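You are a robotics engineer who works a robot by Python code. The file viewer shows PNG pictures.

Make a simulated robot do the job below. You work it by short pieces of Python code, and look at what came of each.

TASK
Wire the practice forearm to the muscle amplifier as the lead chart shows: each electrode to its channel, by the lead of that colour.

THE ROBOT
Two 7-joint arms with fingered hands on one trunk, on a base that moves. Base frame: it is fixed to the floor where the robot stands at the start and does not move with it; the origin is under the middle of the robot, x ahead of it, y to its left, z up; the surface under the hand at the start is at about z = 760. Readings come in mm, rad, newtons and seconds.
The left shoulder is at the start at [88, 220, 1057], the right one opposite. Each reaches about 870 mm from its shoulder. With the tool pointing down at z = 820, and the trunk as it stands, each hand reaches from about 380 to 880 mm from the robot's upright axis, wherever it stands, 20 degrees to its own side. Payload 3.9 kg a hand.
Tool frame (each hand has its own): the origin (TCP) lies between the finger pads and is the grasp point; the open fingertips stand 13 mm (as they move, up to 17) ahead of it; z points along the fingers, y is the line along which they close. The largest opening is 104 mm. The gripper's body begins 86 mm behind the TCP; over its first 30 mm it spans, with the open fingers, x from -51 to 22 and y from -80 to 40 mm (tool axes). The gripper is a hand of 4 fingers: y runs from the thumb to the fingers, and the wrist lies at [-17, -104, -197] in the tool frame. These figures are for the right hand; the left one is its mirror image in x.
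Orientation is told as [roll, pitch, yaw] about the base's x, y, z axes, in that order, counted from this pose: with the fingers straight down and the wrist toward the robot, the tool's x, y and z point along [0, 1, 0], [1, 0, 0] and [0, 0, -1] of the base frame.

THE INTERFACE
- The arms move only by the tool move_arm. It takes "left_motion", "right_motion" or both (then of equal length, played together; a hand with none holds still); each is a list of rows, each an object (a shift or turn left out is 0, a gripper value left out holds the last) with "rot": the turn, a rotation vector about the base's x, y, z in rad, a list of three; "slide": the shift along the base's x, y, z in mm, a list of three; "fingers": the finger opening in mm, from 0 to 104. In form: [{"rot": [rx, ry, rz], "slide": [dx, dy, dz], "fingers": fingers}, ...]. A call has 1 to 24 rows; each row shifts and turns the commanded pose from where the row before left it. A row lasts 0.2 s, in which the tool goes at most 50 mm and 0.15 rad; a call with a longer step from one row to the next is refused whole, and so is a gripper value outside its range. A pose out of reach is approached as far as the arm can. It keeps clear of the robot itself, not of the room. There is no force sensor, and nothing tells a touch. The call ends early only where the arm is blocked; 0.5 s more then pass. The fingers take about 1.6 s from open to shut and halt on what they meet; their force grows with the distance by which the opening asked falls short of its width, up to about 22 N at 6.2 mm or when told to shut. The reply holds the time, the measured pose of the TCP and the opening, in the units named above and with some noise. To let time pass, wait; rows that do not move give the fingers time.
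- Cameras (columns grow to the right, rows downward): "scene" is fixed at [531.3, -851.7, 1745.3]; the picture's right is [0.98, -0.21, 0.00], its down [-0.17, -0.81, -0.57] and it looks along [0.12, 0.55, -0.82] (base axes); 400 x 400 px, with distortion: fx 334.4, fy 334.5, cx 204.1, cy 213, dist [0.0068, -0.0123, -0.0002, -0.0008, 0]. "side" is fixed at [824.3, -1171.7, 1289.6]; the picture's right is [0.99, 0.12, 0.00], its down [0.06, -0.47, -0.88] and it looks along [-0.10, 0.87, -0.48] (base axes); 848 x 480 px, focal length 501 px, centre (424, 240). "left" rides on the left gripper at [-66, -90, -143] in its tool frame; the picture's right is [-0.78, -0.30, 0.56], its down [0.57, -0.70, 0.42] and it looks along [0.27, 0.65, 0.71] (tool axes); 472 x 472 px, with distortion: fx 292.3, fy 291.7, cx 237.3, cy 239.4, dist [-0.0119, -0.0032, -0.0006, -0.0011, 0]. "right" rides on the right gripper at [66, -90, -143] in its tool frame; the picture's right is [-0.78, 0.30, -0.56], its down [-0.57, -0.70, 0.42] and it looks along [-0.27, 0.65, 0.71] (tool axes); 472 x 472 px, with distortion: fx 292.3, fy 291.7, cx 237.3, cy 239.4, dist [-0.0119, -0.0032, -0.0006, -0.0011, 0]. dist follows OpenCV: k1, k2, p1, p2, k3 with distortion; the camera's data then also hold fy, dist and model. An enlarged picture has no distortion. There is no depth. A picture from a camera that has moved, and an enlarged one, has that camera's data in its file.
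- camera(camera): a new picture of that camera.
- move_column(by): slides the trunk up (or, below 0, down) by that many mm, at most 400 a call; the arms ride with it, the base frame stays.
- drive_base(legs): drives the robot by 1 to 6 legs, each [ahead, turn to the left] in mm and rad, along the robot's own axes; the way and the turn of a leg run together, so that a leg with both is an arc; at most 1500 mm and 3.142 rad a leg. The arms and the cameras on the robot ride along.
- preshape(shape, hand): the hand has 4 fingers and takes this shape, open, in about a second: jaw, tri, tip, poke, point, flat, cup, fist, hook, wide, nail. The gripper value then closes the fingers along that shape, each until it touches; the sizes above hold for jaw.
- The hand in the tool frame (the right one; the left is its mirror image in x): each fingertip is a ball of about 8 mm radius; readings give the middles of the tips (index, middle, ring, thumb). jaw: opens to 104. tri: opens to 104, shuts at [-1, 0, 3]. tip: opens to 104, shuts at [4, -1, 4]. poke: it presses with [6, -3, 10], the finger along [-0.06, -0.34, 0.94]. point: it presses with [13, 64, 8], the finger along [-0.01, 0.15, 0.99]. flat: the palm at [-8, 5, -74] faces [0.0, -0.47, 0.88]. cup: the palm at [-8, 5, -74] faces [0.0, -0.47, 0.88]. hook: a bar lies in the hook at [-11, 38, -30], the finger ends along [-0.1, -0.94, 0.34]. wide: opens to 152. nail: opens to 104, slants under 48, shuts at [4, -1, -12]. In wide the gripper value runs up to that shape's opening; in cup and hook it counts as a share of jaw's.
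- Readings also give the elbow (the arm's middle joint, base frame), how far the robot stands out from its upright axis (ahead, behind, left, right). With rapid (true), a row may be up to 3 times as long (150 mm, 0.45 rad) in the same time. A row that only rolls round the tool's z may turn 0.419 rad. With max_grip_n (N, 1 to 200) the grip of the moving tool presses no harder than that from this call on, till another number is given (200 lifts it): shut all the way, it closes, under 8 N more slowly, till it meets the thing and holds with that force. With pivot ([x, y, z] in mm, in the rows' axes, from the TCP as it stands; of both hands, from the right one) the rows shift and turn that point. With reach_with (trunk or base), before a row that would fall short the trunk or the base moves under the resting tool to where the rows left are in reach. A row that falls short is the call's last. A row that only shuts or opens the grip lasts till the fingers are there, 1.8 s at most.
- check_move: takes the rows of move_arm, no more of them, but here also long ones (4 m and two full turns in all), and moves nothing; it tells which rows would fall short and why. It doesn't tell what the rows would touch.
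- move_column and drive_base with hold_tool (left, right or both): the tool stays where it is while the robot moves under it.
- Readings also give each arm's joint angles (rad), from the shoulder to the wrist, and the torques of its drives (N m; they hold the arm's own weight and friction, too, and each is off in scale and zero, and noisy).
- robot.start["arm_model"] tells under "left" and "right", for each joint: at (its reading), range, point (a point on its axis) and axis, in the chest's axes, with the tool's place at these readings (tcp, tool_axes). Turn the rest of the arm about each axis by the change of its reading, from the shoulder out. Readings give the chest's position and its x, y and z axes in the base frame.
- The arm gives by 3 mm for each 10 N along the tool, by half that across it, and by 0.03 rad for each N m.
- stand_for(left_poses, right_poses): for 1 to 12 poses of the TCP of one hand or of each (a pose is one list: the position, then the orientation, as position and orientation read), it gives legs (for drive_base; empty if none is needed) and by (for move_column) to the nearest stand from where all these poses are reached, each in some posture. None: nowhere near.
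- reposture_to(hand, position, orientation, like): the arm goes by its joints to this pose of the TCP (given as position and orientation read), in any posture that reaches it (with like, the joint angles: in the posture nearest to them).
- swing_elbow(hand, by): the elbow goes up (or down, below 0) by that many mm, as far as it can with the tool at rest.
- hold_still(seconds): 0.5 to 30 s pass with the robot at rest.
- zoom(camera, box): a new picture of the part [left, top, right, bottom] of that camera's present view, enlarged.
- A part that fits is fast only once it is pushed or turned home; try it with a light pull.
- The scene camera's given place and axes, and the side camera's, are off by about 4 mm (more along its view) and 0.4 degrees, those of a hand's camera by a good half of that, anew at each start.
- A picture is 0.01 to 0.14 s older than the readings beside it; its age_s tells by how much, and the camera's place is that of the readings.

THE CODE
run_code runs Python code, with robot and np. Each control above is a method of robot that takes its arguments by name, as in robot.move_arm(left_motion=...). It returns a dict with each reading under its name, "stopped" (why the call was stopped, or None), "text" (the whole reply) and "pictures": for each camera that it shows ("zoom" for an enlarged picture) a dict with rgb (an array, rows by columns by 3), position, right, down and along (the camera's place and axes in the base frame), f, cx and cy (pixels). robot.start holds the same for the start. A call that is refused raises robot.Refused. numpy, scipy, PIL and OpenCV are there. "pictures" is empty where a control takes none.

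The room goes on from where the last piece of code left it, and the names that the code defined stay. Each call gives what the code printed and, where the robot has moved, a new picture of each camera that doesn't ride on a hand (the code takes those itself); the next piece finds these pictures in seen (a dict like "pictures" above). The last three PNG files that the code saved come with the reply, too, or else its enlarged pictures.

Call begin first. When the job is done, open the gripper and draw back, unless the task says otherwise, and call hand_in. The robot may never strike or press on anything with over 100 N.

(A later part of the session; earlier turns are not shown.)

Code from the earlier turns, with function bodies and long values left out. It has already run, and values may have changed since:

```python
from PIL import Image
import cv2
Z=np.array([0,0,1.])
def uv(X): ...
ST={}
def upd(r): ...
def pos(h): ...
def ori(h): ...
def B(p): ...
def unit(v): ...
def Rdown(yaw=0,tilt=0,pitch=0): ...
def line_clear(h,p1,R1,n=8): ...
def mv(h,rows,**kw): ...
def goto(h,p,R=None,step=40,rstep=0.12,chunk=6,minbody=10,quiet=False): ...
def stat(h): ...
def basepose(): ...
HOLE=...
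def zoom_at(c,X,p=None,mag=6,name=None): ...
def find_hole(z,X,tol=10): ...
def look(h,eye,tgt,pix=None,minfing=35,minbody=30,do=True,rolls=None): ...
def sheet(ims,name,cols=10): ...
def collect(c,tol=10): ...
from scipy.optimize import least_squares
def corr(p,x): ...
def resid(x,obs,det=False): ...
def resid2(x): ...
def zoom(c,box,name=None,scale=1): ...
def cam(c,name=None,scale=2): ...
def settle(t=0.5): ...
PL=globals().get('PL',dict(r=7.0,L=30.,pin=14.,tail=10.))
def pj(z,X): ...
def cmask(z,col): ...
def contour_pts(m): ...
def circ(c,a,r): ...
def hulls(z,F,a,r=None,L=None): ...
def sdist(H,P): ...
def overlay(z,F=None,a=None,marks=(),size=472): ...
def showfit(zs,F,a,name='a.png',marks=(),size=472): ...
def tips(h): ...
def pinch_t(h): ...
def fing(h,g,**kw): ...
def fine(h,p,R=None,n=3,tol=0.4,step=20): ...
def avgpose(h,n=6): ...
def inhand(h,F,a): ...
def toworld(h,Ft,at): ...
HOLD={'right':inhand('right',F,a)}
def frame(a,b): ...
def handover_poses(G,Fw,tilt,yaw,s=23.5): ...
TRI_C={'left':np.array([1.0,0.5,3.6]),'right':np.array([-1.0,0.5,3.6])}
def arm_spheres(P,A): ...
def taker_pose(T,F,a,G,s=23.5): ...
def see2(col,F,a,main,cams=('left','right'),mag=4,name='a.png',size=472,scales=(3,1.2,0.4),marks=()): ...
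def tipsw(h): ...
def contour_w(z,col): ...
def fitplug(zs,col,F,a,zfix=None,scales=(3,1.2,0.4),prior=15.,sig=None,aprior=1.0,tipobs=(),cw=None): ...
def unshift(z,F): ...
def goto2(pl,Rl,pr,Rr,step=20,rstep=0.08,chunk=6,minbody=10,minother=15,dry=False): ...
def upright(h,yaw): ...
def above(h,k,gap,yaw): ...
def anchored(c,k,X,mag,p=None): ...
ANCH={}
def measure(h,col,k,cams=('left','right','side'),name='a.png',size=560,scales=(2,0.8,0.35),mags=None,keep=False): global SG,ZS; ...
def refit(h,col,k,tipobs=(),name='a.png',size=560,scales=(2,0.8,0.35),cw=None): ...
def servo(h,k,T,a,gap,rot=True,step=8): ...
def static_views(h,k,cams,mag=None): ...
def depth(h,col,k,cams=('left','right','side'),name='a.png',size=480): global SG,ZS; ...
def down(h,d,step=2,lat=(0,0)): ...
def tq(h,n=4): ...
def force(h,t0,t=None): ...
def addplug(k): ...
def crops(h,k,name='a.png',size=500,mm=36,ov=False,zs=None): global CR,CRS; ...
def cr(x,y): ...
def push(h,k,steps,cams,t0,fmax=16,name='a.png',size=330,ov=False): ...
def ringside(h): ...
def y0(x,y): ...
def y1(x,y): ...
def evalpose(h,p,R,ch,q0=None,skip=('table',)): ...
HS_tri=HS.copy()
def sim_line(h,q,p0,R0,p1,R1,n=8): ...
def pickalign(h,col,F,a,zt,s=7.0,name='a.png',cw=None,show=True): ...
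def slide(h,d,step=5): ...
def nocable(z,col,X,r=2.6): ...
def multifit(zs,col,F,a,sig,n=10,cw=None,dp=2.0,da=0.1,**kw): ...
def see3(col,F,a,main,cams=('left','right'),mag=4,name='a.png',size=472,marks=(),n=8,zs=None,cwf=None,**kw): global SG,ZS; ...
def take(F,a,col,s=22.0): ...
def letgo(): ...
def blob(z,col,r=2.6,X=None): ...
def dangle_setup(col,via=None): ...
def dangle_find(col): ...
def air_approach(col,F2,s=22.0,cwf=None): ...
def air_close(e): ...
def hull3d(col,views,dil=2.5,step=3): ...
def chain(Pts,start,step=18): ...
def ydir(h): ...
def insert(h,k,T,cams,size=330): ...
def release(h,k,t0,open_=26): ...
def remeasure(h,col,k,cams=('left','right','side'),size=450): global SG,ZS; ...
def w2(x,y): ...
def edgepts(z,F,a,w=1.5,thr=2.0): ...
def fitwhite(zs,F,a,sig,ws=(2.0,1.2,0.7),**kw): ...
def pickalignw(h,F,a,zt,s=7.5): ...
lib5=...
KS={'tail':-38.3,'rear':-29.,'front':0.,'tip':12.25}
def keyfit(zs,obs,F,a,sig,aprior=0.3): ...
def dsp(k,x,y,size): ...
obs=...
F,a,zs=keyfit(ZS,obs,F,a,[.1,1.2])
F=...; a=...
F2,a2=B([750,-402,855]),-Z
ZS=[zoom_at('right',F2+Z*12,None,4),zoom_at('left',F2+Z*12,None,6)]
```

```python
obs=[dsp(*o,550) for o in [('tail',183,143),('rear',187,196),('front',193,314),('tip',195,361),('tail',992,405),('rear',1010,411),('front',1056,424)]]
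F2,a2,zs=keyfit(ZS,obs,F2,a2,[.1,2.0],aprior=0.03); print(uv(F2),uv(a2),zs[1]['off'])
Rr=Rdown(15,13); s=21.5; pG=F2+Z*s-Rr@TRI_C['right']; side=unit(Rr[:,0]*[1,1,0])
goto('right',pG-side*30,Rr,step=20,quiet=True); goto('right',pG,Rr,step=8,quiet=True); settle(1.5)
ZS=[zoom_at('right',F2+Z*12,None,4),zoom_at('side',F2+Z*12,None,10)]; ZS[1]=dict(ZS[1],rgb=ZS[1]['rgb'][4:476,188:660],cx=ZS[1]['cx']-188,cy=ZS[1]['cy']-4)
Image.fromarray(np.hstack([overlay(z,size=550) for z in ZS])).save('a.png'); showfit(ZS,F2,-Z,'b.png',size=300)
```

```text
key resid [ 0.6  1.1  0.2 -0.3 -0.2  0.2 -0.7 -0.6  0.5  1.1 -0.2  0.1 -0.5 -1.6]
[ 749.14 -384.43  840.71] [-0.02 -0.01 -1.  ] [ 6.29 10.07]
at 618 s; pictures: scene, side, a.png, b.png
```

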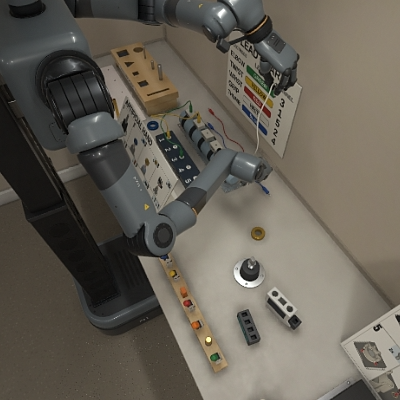

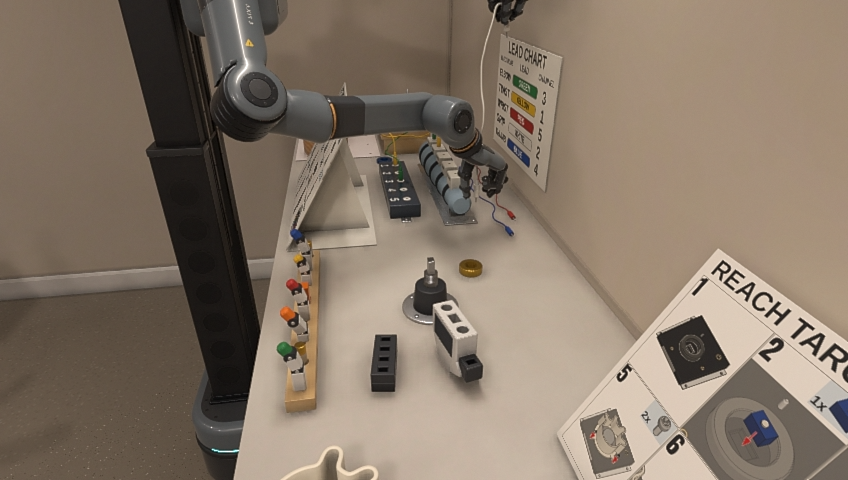

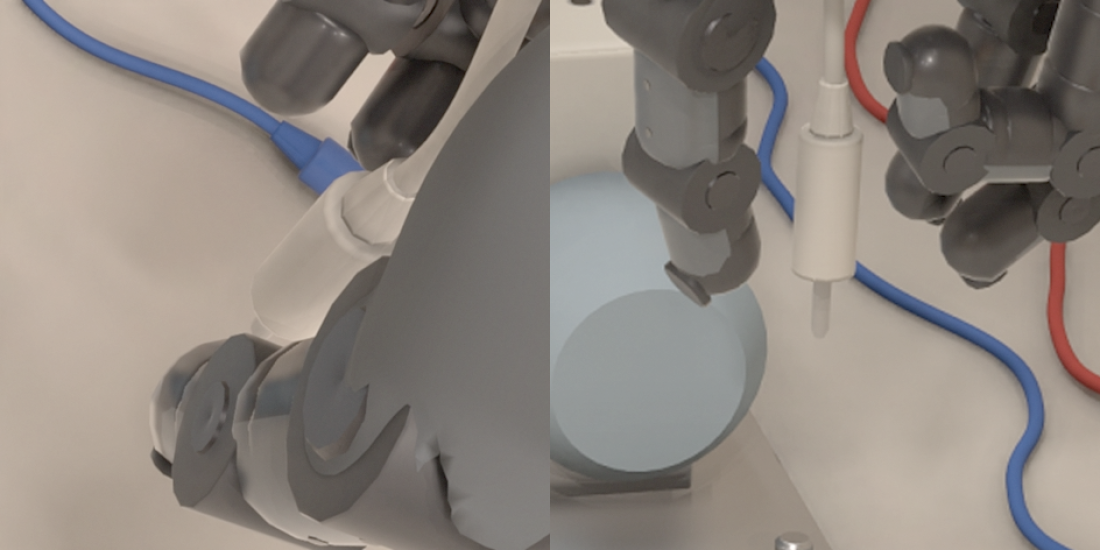

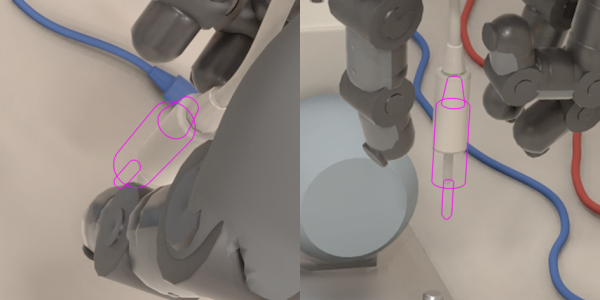

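```python
obs=[dsp(*o,550) for o in [('tail',403,180),('rear',363,214),('front',292,292),('tail',833,80),('rear',831,132),('front',825,268),('tip',820,328)]]
F2,a2,zs=keyfit(ZS,obs,F2,-Z,[.1,0.4],aprior=0.05); print(uv(F2),uv(a2),zs[1]['off']); e=inhand('right',F2-a2*s,a2)[0]-TRI_C['right']; print(e)
slide('right',ori('right')@e,4); settle(1.5)
def sq(z): return dict(z,rgb=z['rgb'][4:476,188:660],cx=z['cx']-188,cy=z['cy']-4)
ZS=[zoom_at('right',F2+Z*12,None,4),sq(zoom_at('side',F2+Z*12,None,10))]
showfit(ZS,F2,a2,'a.png',size=550,marks=tipsw('right'))
```

```text
key resid [-0.1  0.   1.1 -0.5 -0.8 -0.1 -0.4  0.2 -0.4 -0.9 -0.3  0.4  0.3  0.4]
[ 747.37 -387.21  854.38] [ 0.02  0.02 -1.  ] [ 0.53 -0.48]
[  1.54  -4.31 -14.56]
at 621 s; pictures: scene, side, a.png
```

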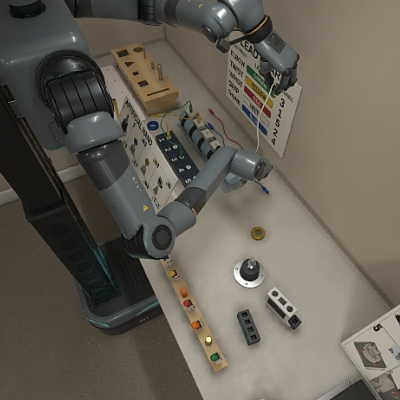

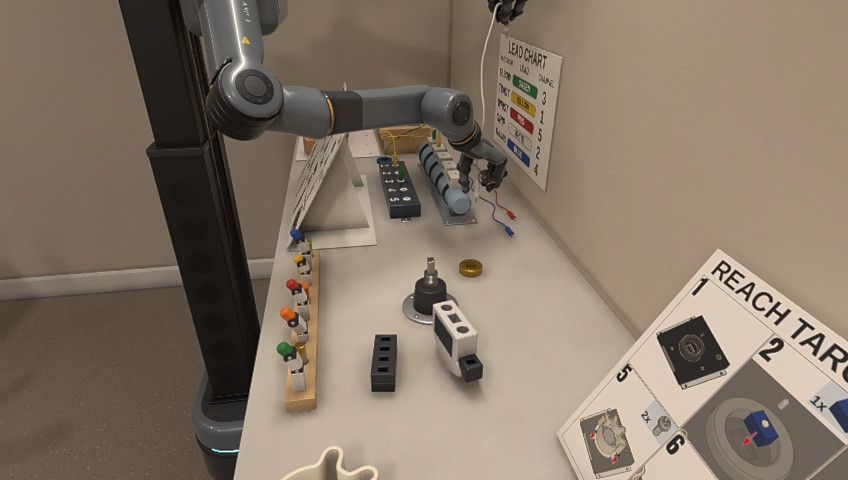

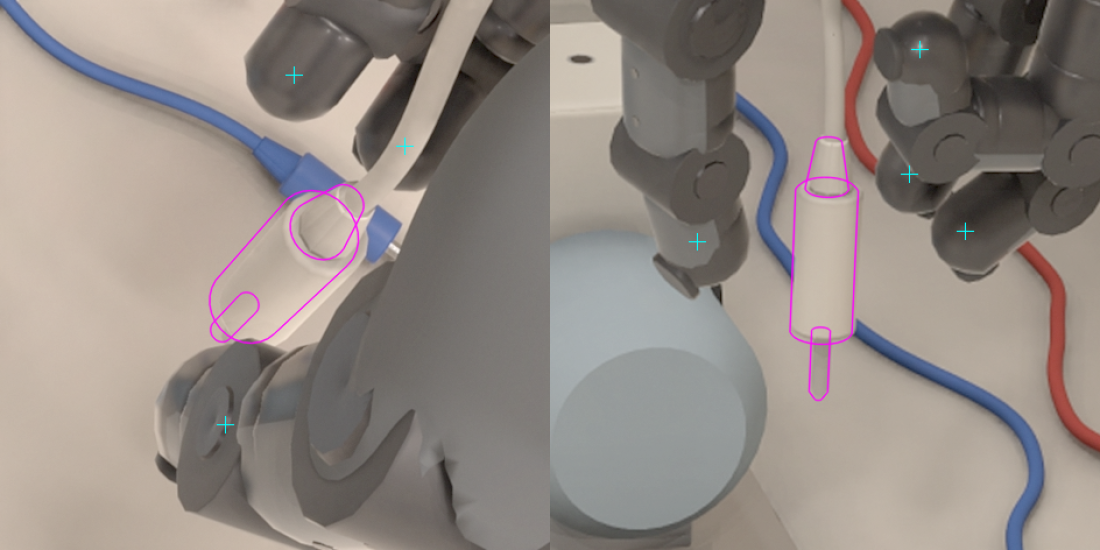

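```python
e=inhand('right',F2-a2*21,a2)[0]-TRI_C['right']-np.array([-0.5,0,0]); print(e)
air_close(e*0.6)
HOLD['right']=(np.array([-3.5,0,22.]),unit([-0.15,-0.08,1])); F2,a2=toworld('right',*HOLD['right'])
ZS=[zoom_at('right',F2+Z*12,None,4),sq(zoom_at('side',F2+Z*12,None,10))]; showfit(ZS,F2,a2,'a.png',size=480,marks=tipsw('right'))
```

```text
[ 0.22 -0.06  0.85]
2.3 [  7.3   4.1   3.4 -11.5  11.4   3.9   1.4  -7.6   1.7]
at 626 s; pictures: scene, side, a.png
```

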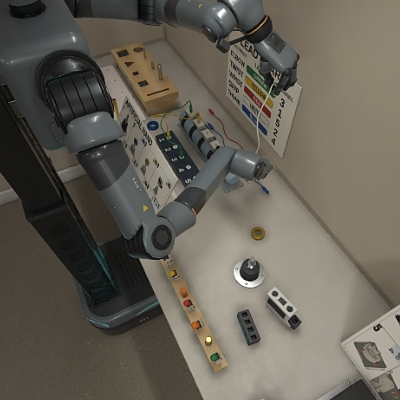

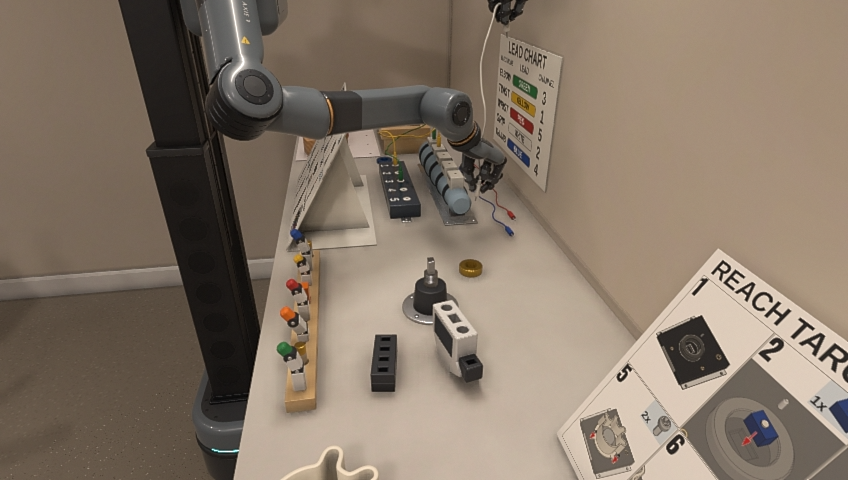

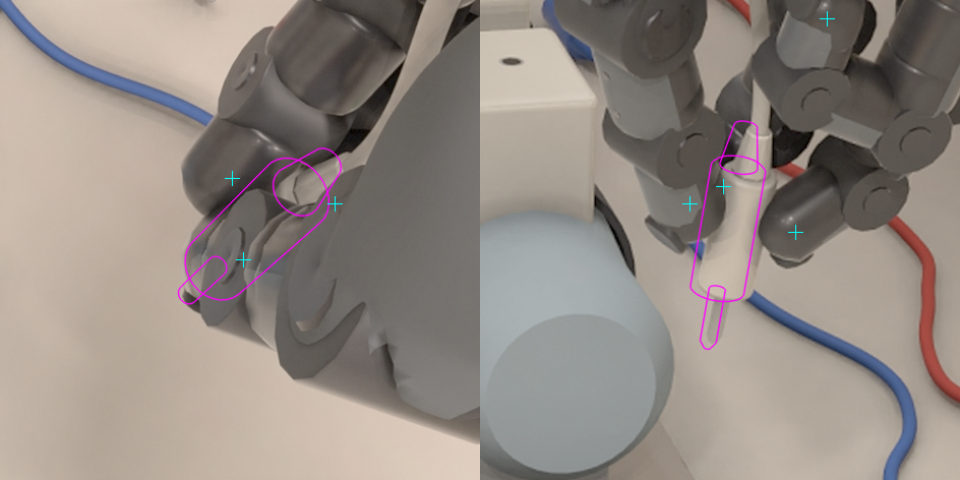

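```python
fing('right',34); settle(3)
F2,a2=B([747.37,-387.21,854.38]),-Z
ZS=[zoom_at('right',F2+Z*12,None,4),sq(zoom_at('side',F2+Z*12,None,10))]; showfit(ZS,F2,a2,'b.png',size=420)
slide('right',ori('right')@np.array([-0.9,0,0])); settle(1)
fing('right',14); print(tips('right')[[0,1,3]].ravel())
fing('right',0,max_grip_n=5); settle(); print(ST['right_grip_width'],tips('right')[[0,1,3]].ravel()); settle(1.5); print(ST['right_grip_width'],tips('right')[[0,1,3]].ravel())
F2,a2=toworld('right',*HOLD['right'])
ZS=[zoom_at('right',F2+Z*12,None,4),sq(zoom_at('side',F2+Z*12,None,10))]; showfit(ZS,F2,a2,'a.png',size=480,marks=tipsw('right'))
```

```text
[  8.   15.4   3.5 -10.9  12.7   3.7   0.  -11.7   2.7]
3.1 [  7.5   2.6   3.  -10.9  11.4   3.7   0.1  -9.7   1.8]
1.2 [  6.9   2.    3.  -10.9  11.4   3.7   0.8  -8.9   3.2]
at 639 s; pictures: scene, side, b.png, a.png
```

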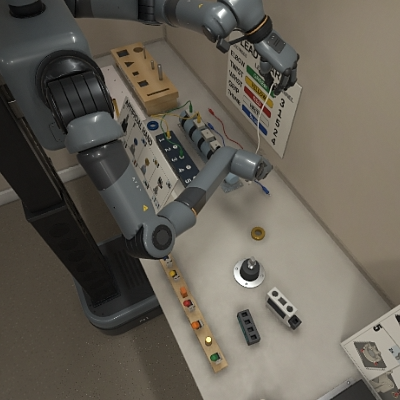

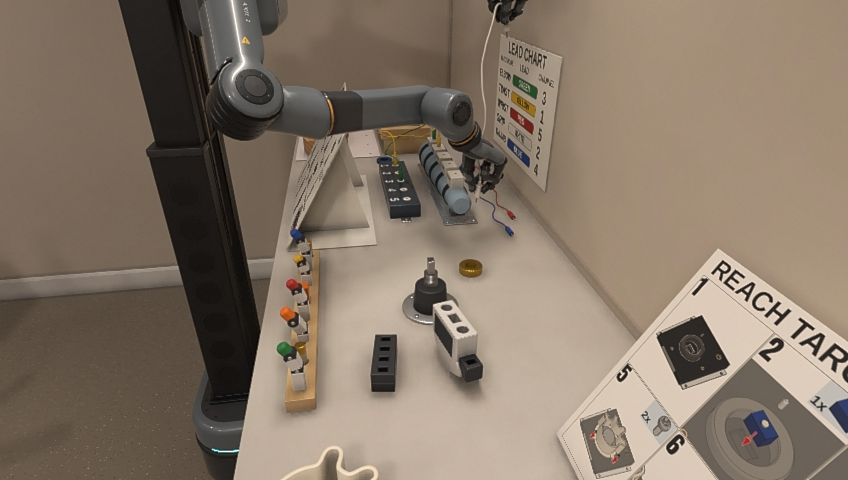

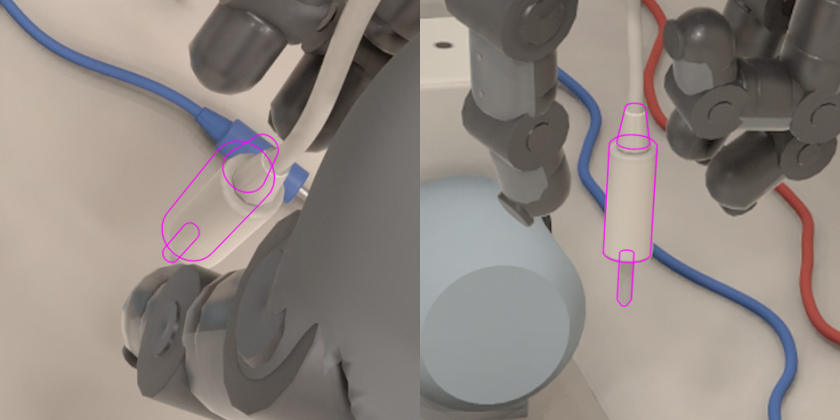

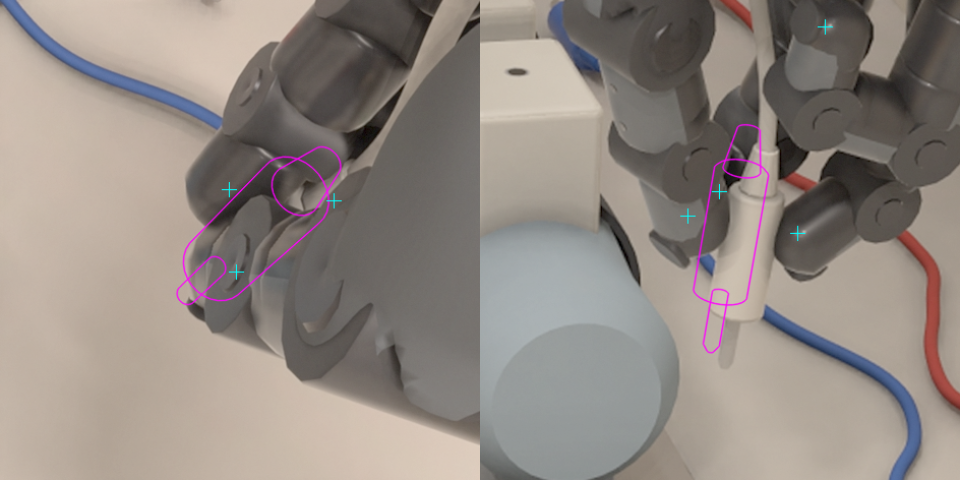

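```python
fing('right',34); slide('right',ori('right')@np.array([-1.0,0,0])-Z*2); settle(4)
lib5+=r'''
def stretch(z,size=600,F=None,a=None):
    g=z['rgb'].astype(np.float32); L=g.mean(2); lo,hi=np.percentile(L[L>np.percentile(L,99)*0.55],[1,99.7]); im=np.clip((g-lo*0.85)/(hi*1.08-lo*0.85),0,1)
    im=np.ascontiguousarray((cv2.resize(im,(size,size),interpolation=cv2.INTER_CUBIC).clip(0,1)*255).astype(np.uint8))
    if F is not None:
        for H in hulls(z,F,a): cv2.polylines(im,[np.round(((H+.5)*size/472-.5)*16).astype(np.int32)],True,(255,0,255),1,cv2.LINE_AA,4)
    return im
'''
exec(lib5)
F2,a2=B([747.37,-388.5,854.38]),-Z
ZS=[zoom_at('right',F2+Z*14,None,5),sq(zoom_at('side',F2+Z*12,None,12))]
Image.fromarray(np.hstack([stretch(z) for z in ZS])).save('a.png')
F2,a2,inl,zs=fitwhite(ZS,F2,a2,[.1,1.0],aprior=0.05); print(inl,zs[1]['off'],inhand('right',F2-a2*19.5,a2))
Image.fromarray(np.hstack([stretch(z,500,F2,a2) for z in zs])).save('b.png')
```

```text
[190, 214] [1.64 1.1 ] (array([ 0.86, -0.22,  1.48]), array([-0.16, -0.  ,  0.99]))
at 646 s; pictures: scene, side, a.png, b.png
```

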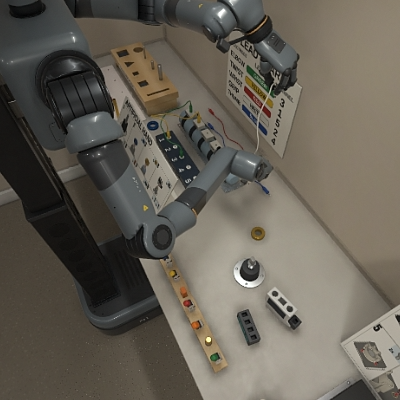

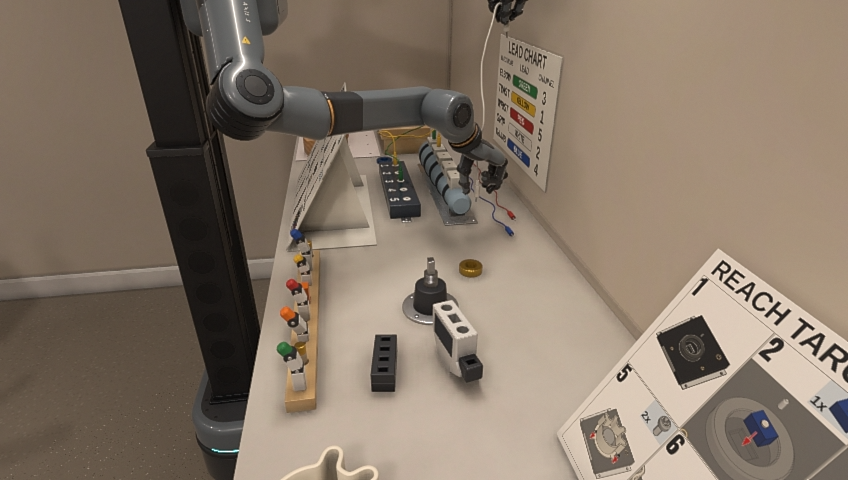

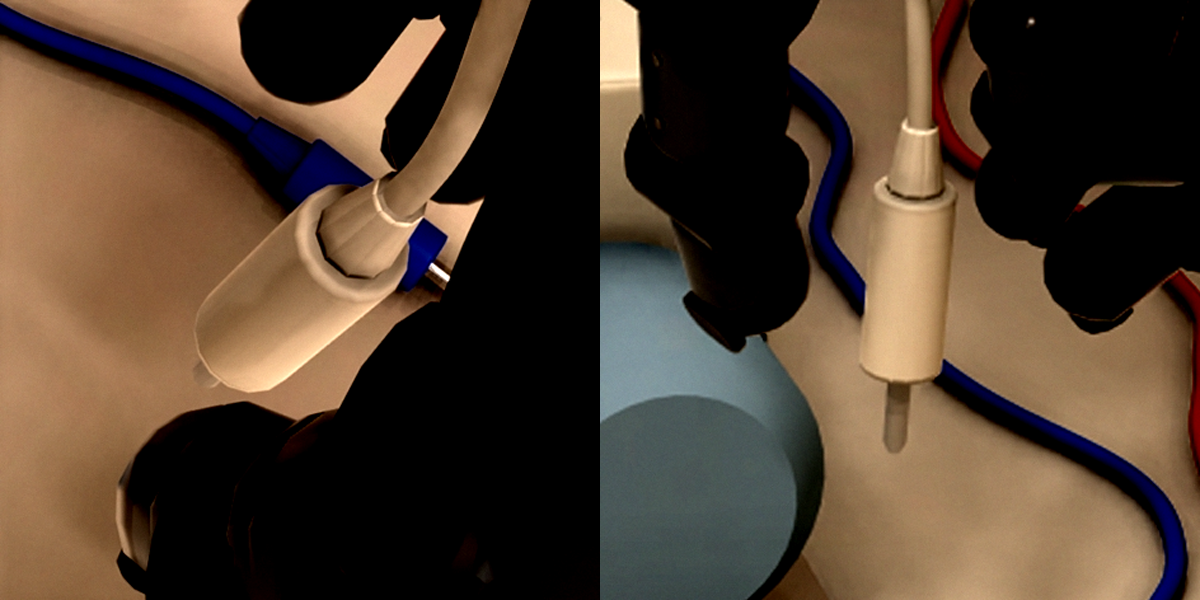

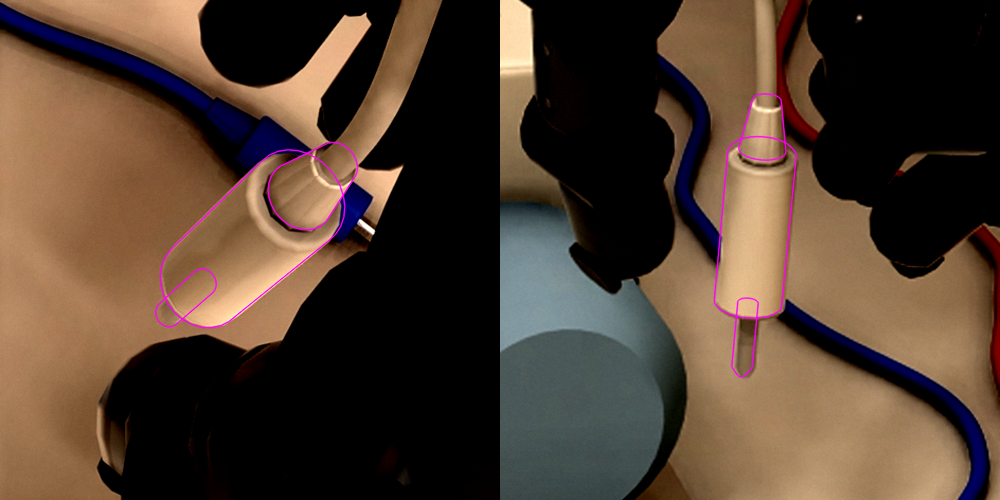

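```python
slide('right',ori('right')@np.array([0.6,-0.5,-0.8])); settle(1)
fing('right',0,max_grip_n=6); settle(); print(ST['right_grip_width'],tips('right')[[0,1,3]].ravel()); settle(1.5); print(ST['right_grip_width'],tips('right')[[0,1,3]].ravel())
HOLD['right']=(np.array([-2.5,0,20.5]),unit([-0.12,-0.08,1])); F2,a2=toworld('right',*HOLD['right'])
ZS=[zoom_at('right',F2+Z*12,None,4),sq(zoom_at('side',F2+Z*12,None,10))]; showfit(ZS,F2,a2,'a.png',size=480,marks=tipsw('right'))
```

```text
1.1 [  6.7   7.1   3.2 -10.9   7.4   3.8   0.1 -12.5   3.3]
2.0 [  8.    9.6   4.1 -10.9   7.4   3.8   0.9 -11.6   3. ]
at 652 s; pictures: scene, side, a.png
```

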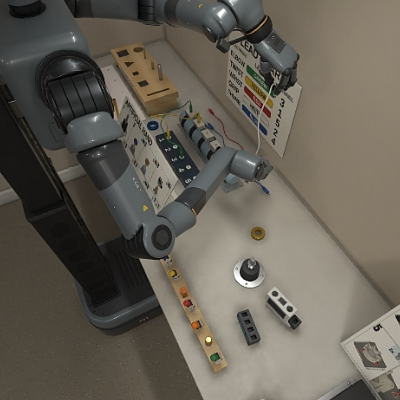

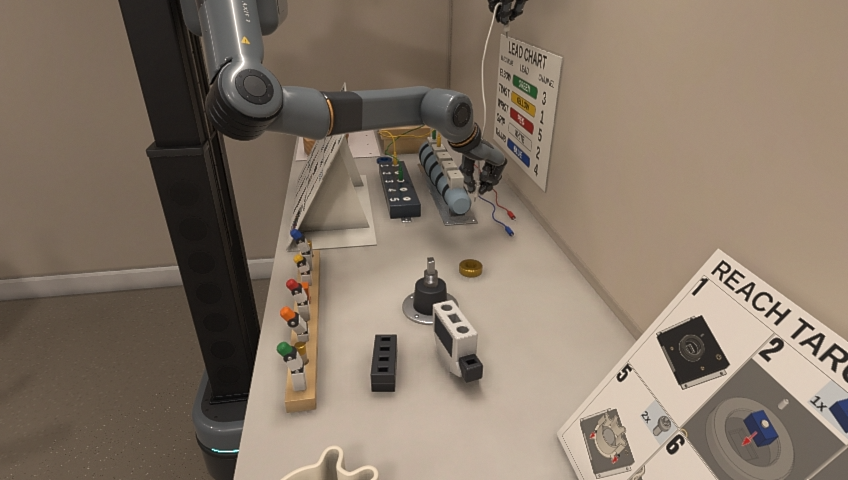

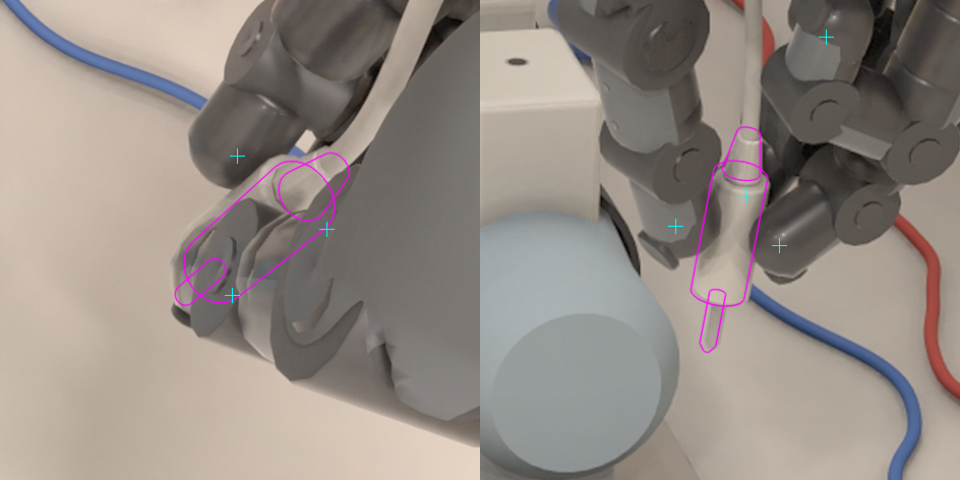

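```python
fing('right',0,max_grip_n=12)
pl,Rl=above('left','GRIP',22,-50); pr,Rr=B([625,-385,935]),upright('right',62)
ok=goto2(B([755,-270,1130]),Rdown(-55,5),B([720,-450,950]),Rdown(30,15))
ok=ok and goto2(B([735,-200,1030]),Rl,B([670,-420,960]),Rdown(55,15))
r=upd(robot.swing_elbow(hand='right',by=60)); print(goto2(pl,Rl,pr,Rr,dry=True))
ok=ok and goto2(pl,Rl,pr,Rr); fing('left',0,max_grip_n=22); stat('left'); stat('right'); settle()
ANCH.clear(); remeasure('left','white','GRIP'); showfit(ZS,*toworld('left',*HOLD['left']),'b.png',size=450); print(tips('right')[[0,1,3]].ravel())
```

```text
{'ok': True, 'mg': 0.28, 'body': ('sign', 54), 'fing': ('elec', 47), 'other': 173}
left uvz [ 730.14 -186.92  920.9 ] z [ 0.01 -0.09 -1.  ] y [ 0.64 -0.77  0.07] q [ 0.44  0.68 -1.02  1.91  0.56 -0.82  0.33] grip 0.7 {'body': ('sign', 59), 'fing': ('elec', 46), 'other': 176}
right uvz [ 626.38 -384.94  935.  ] z [-0.07  0.13 -0.99] y [0.48 0.87 0.08] q [ 0.04  1.37 -0.65  2.24  1.47 -0.6  -0.5 ] grip 0.0 {'body': ('sign', 54), 'fing': ('sign', 107), 'other': 175}
[('left', [0.9, 0.4]), ('right', [-0.8, 0.1]), ('side', [0.2, 0.1])]
[  7.    7.9   4.4 -10.9   7.4   3.8   0.2 -10.    2.5]
at 661 s; pictures: scene, side, a.png, b.png
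```

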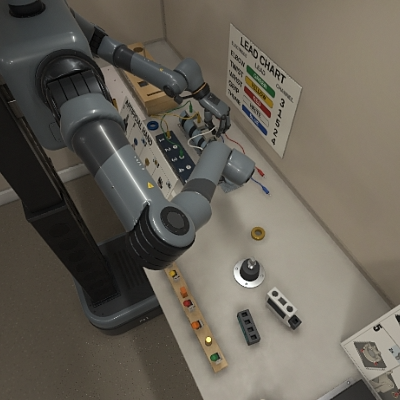

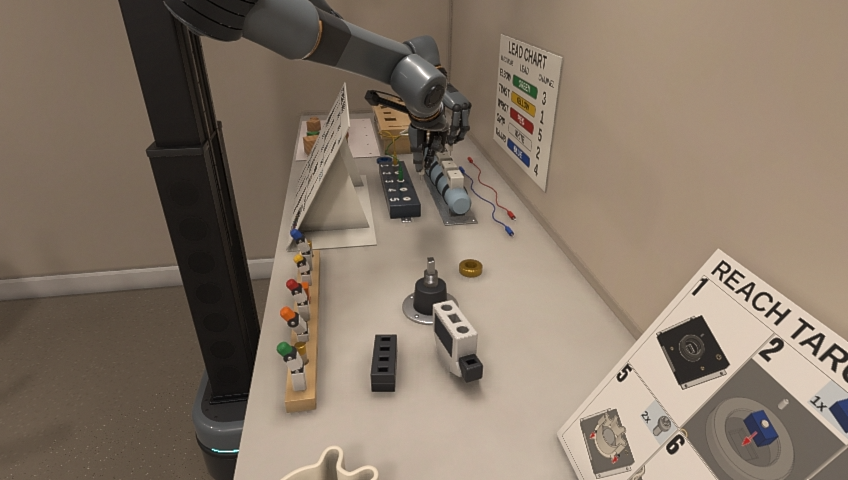

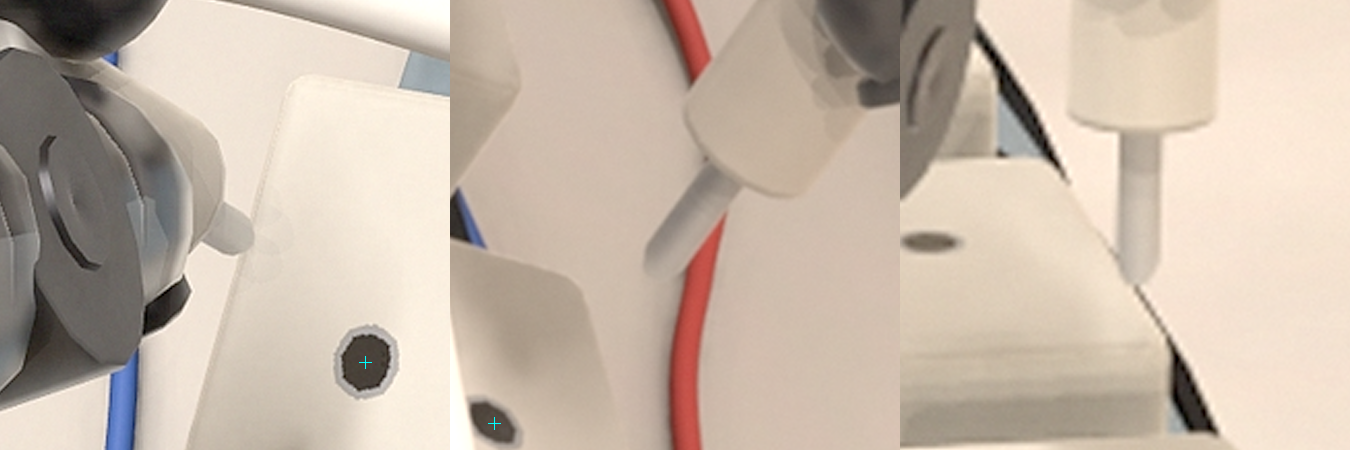

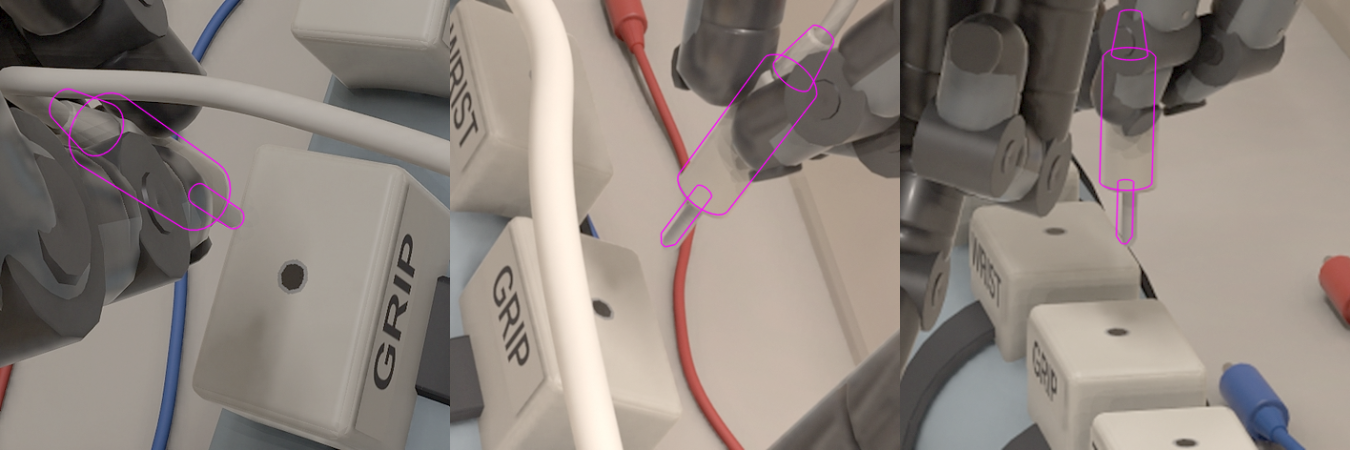

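```python
lib5+=r'''
def keyref(h,k,marks,aprior=0.06,name='b.png',size=330):
    obs=[]
    for key,x,y in marks: i,u,v=cr(x,y); obs.append((i,key,u,v))
    F,a=toworld(h,*HOLD[h]); F,a,zs=keyfit(ZS,obs,F,a,SG,aprior); HOLD[h]=inhand(h,F,a); T=F+a*PL['pin']
    print('tip-hole',uv(T)-HOLE[k],'axis',uv(a),'inhand',*HOLD[h]); showfit(ZS,F,a,name,[B(HOLE[k])],size); return T,a
'''
exec(lib5)
T,a=keyref('left','GRIP',[('tip',233,232),('tip',665,260),('front',745,147),('tip',1138,264),('front',1142,112)])
servo('left','GRIP',T,a,7); remeasure('left','white','GRIP')
```

```text
key resid [ 0.1  0.  -0.  -0.   0.3 -0.1  0.   0.  -0.1  0.2]
tip-hole [ 1.26 -3.4  21.18] axis [ 0.01 -0.01 -1.  ] inhand [ 3.45 -1.35 26.96] [ 0.06 -0.06  1.  ]
cmd [ -0.67   3.01 -14.16] read [ -2.8    4.35 -13.7 ]
[('left', [1.2, 1.9]), ('right', False), ('side', [0.1, 0.1])]
at 662 s; pictures: scene, side, b.png, a.png
```

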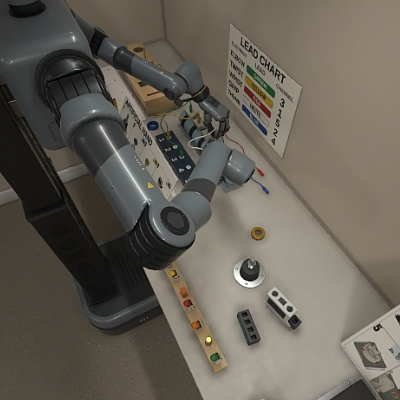

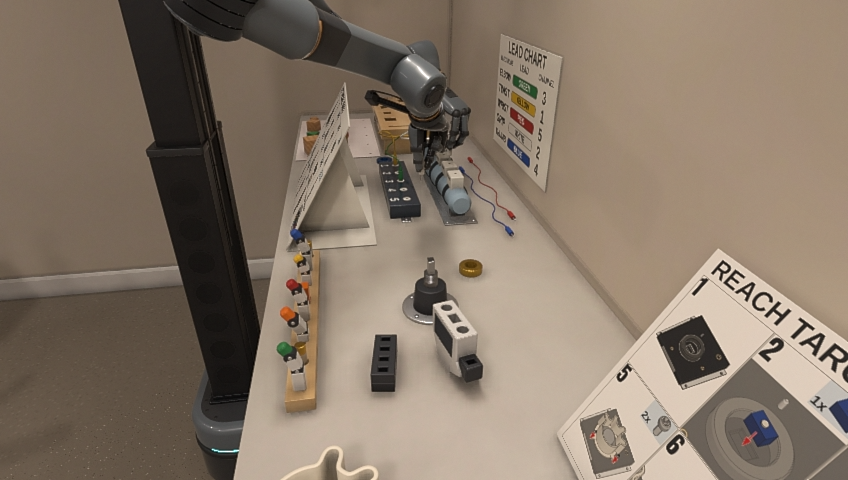

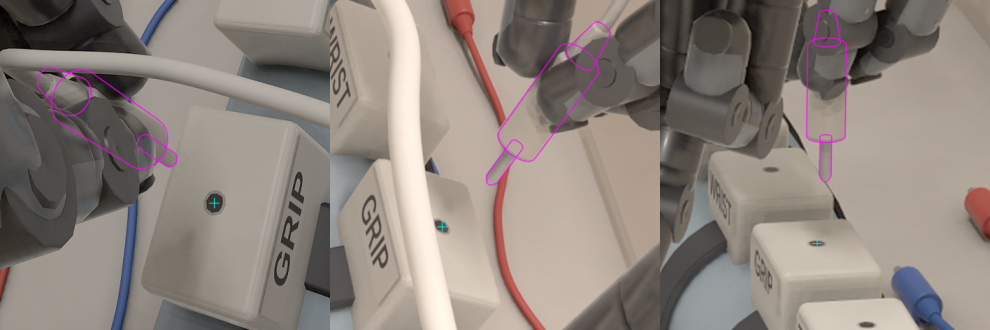

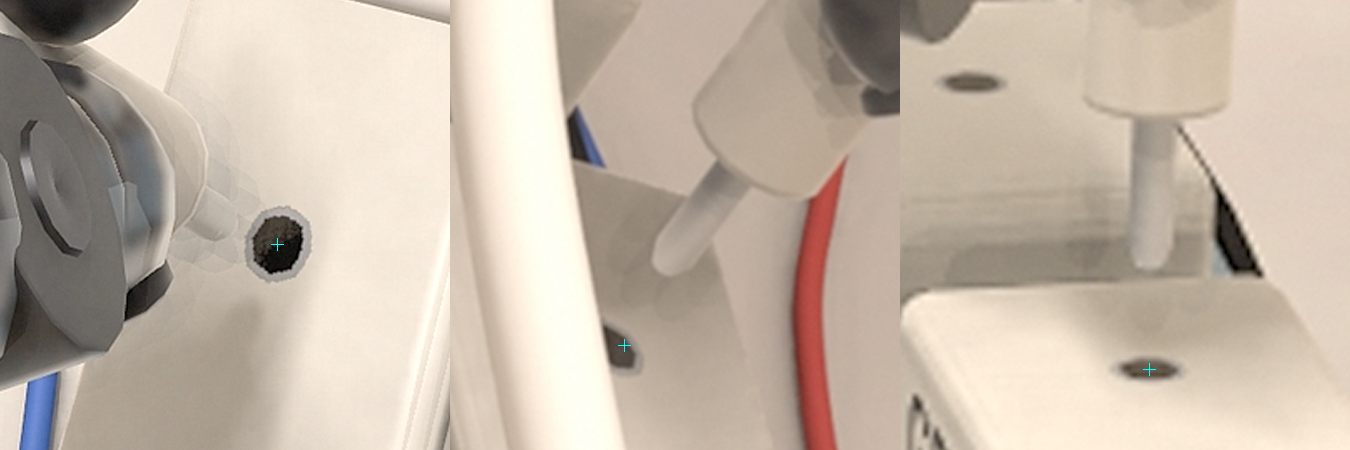

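```python
T,a=keyref('left','GRIP',[('tip',217,219),('tip',674,256),('front',753,146),('tip',1152,249),('front',1156,98)],size=260)
if np.linalg.norm((uv(T)-HOLE['GRIP'])[:2])<2 and a[2]<-0.997: t0,dep=insert('left','GRIP',T,('right','side'))
```

```text
key resid [-0.1 -0.  -0.   0.   0.2 -0.  -0.  -0.  -0.1  0.2]
tip-hole [0.17 0.9  7.86] axis [ 0.01 -0.   -1.  ] inhand [ 4.58  0.4  26.62] [ 0.05 -0.05  1.  ]
cmd depth 3.0 z 898.0 F [-0.24  0.41  1.46] grip 0.9
cmd depth 6.0 z 894.2 F [ 1.92 -0.84  1.74] grip 0.4
cmd depth 13.0 z 890.3 F [1.66 0.13 6.19] grip 0.4
cmd depth 17.0 z 887.2 F [ 2.15 -0.45  6.74] grip 0.4
cmd depth 20.0 z 885.7 F [ 1.18 -0.25  8.97] grip 0.3
cmd depth 22.0 z 885.5 F [ 1.1   0.65 13.22] grip 0.3
at 672 s; pictures: scene, side, b.png, a.png
```

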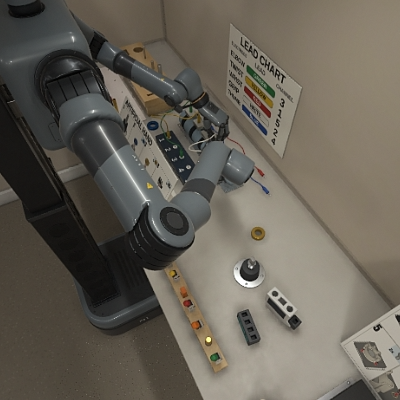

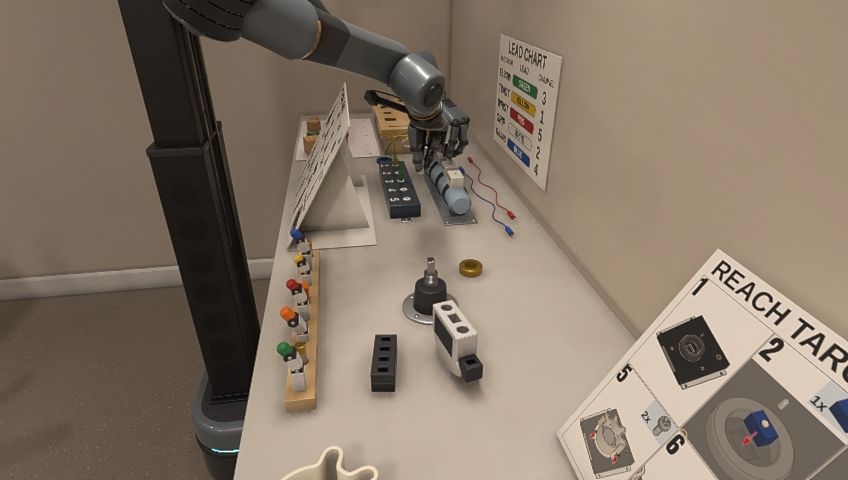

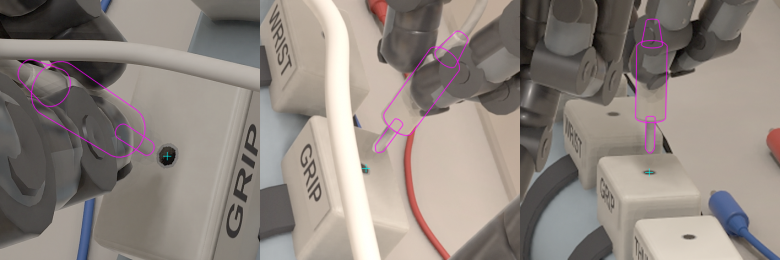

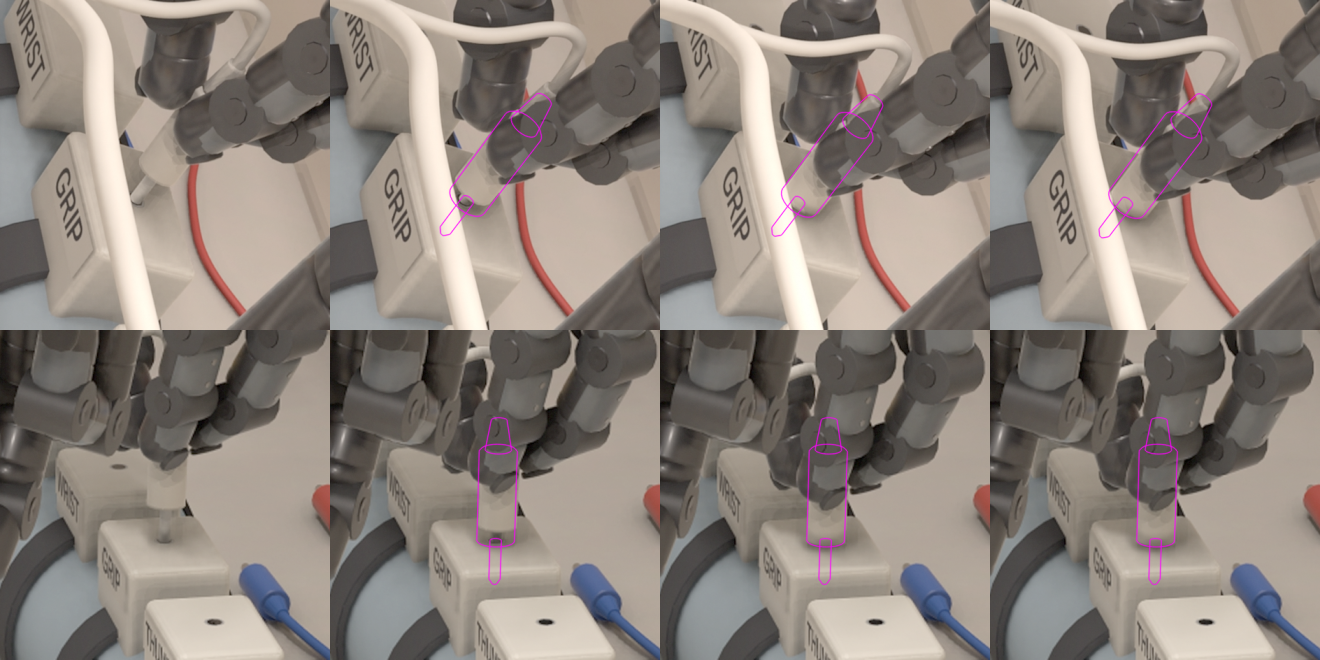

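```python
release('left','GRIP',t0,26)
goto('left',pos('left')+ringside('left')*14+Z*25,step=8,quiet=True); goto('left',pos('left')+ringside('left')*20+Z*75,step=15,quiet=True); addplug('GRIP')
goto('left',B([770,-60,1050]),quiet=True); goto('left',B([770,130,1050]),quiet=True)
pr,Rr=above('right','2',0,88)
goto('right',B([630,-250,955]),Rr,step=15,quiet=True); print(uv(ST['right_elbow'])); r=upd(robot.swing_elbow(hand='right',by=40)); stat('right')
goto('right',pr+Z*110+B([8,-10,0]),Rr,step=12); print(line_clear('right',pr-Z*18,Rr)); settle()
for eye in [[800,0,1010],[790,60,1010],[820,-50,1030]]:
    for pix in [(400,250),(330,100),(150,80)]:
        b=look('left',eye,HOLE['2'],pix=pix,do=False,minfing=40); print(eye,pix,b and (round(b[0],2),b[1],uv(b[2]),b[4]))
Image.fromarray(np.hstack([cam('left')['rgb'],cam('right')['rgb']])).save('c.png'); zoom('side',[350,90,520,230],'b.png')
```

```text
unloaded [-0.88  1.36  3.94] pull [-0.49  0.48 -5.62] z 886.9
[ 429.49 -629.63 1195.8 ]
right uvz [ 629.37 -248.45  952.8 ] z [-0.12  0.08 -0.99] y [0.05 1.   0.07] q [ 0.61  1.1  -1.09  2.16  1.5  -0.8  -0.57] grip 0.0 {'body': ('sign', 79), 'fing': ('pGRIP', 76), 'other': 343}
right uvz [619.93 -76.28 941.6 ] z [-0.12  0.09 -0.99] y [0.04 1.   0.08] q [ 0.74  0.59 -1.26  1.94  1.11 -0.83 -0.18] grip 0.0 {'body': ('sign', 66), 'fing': ('p3', 65), 'other': 195}
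{'ok': True, 'mg': 0.6, 'body': ('pGRIP', 13), 'fing': ('p3', -12), 'other': 199}
no look pose [800, 0, 1010]
[800, 0, 1010] (400, 250) False
no look pose [800, 0, 1010]
[800, 0, 1010] (330, 100) False
no look pose [800, 0, 1010]
[800, 0, 1010] (150, 80) False
no look pose [790, 60, 1010]
[790, 60, 1010] (400, 250) False
no look pose [790, 60, 1010]
[790, 60, 1010] (330, 100) False
no look pose [790, 60, 1010]
[790, 60, 1010] (150, 80) False
no look pose [820, -50, 1030]
[820, -50, 1030] (400, 250) False
no look pose [820, -50, 1030]
[820, -50, 1030] (330, 100) False
no look pose [820, -50, 1030]
[820, -50, 1030] (150, 80) False
at 692 s; pictures: scene, side, c.png, b.png
```

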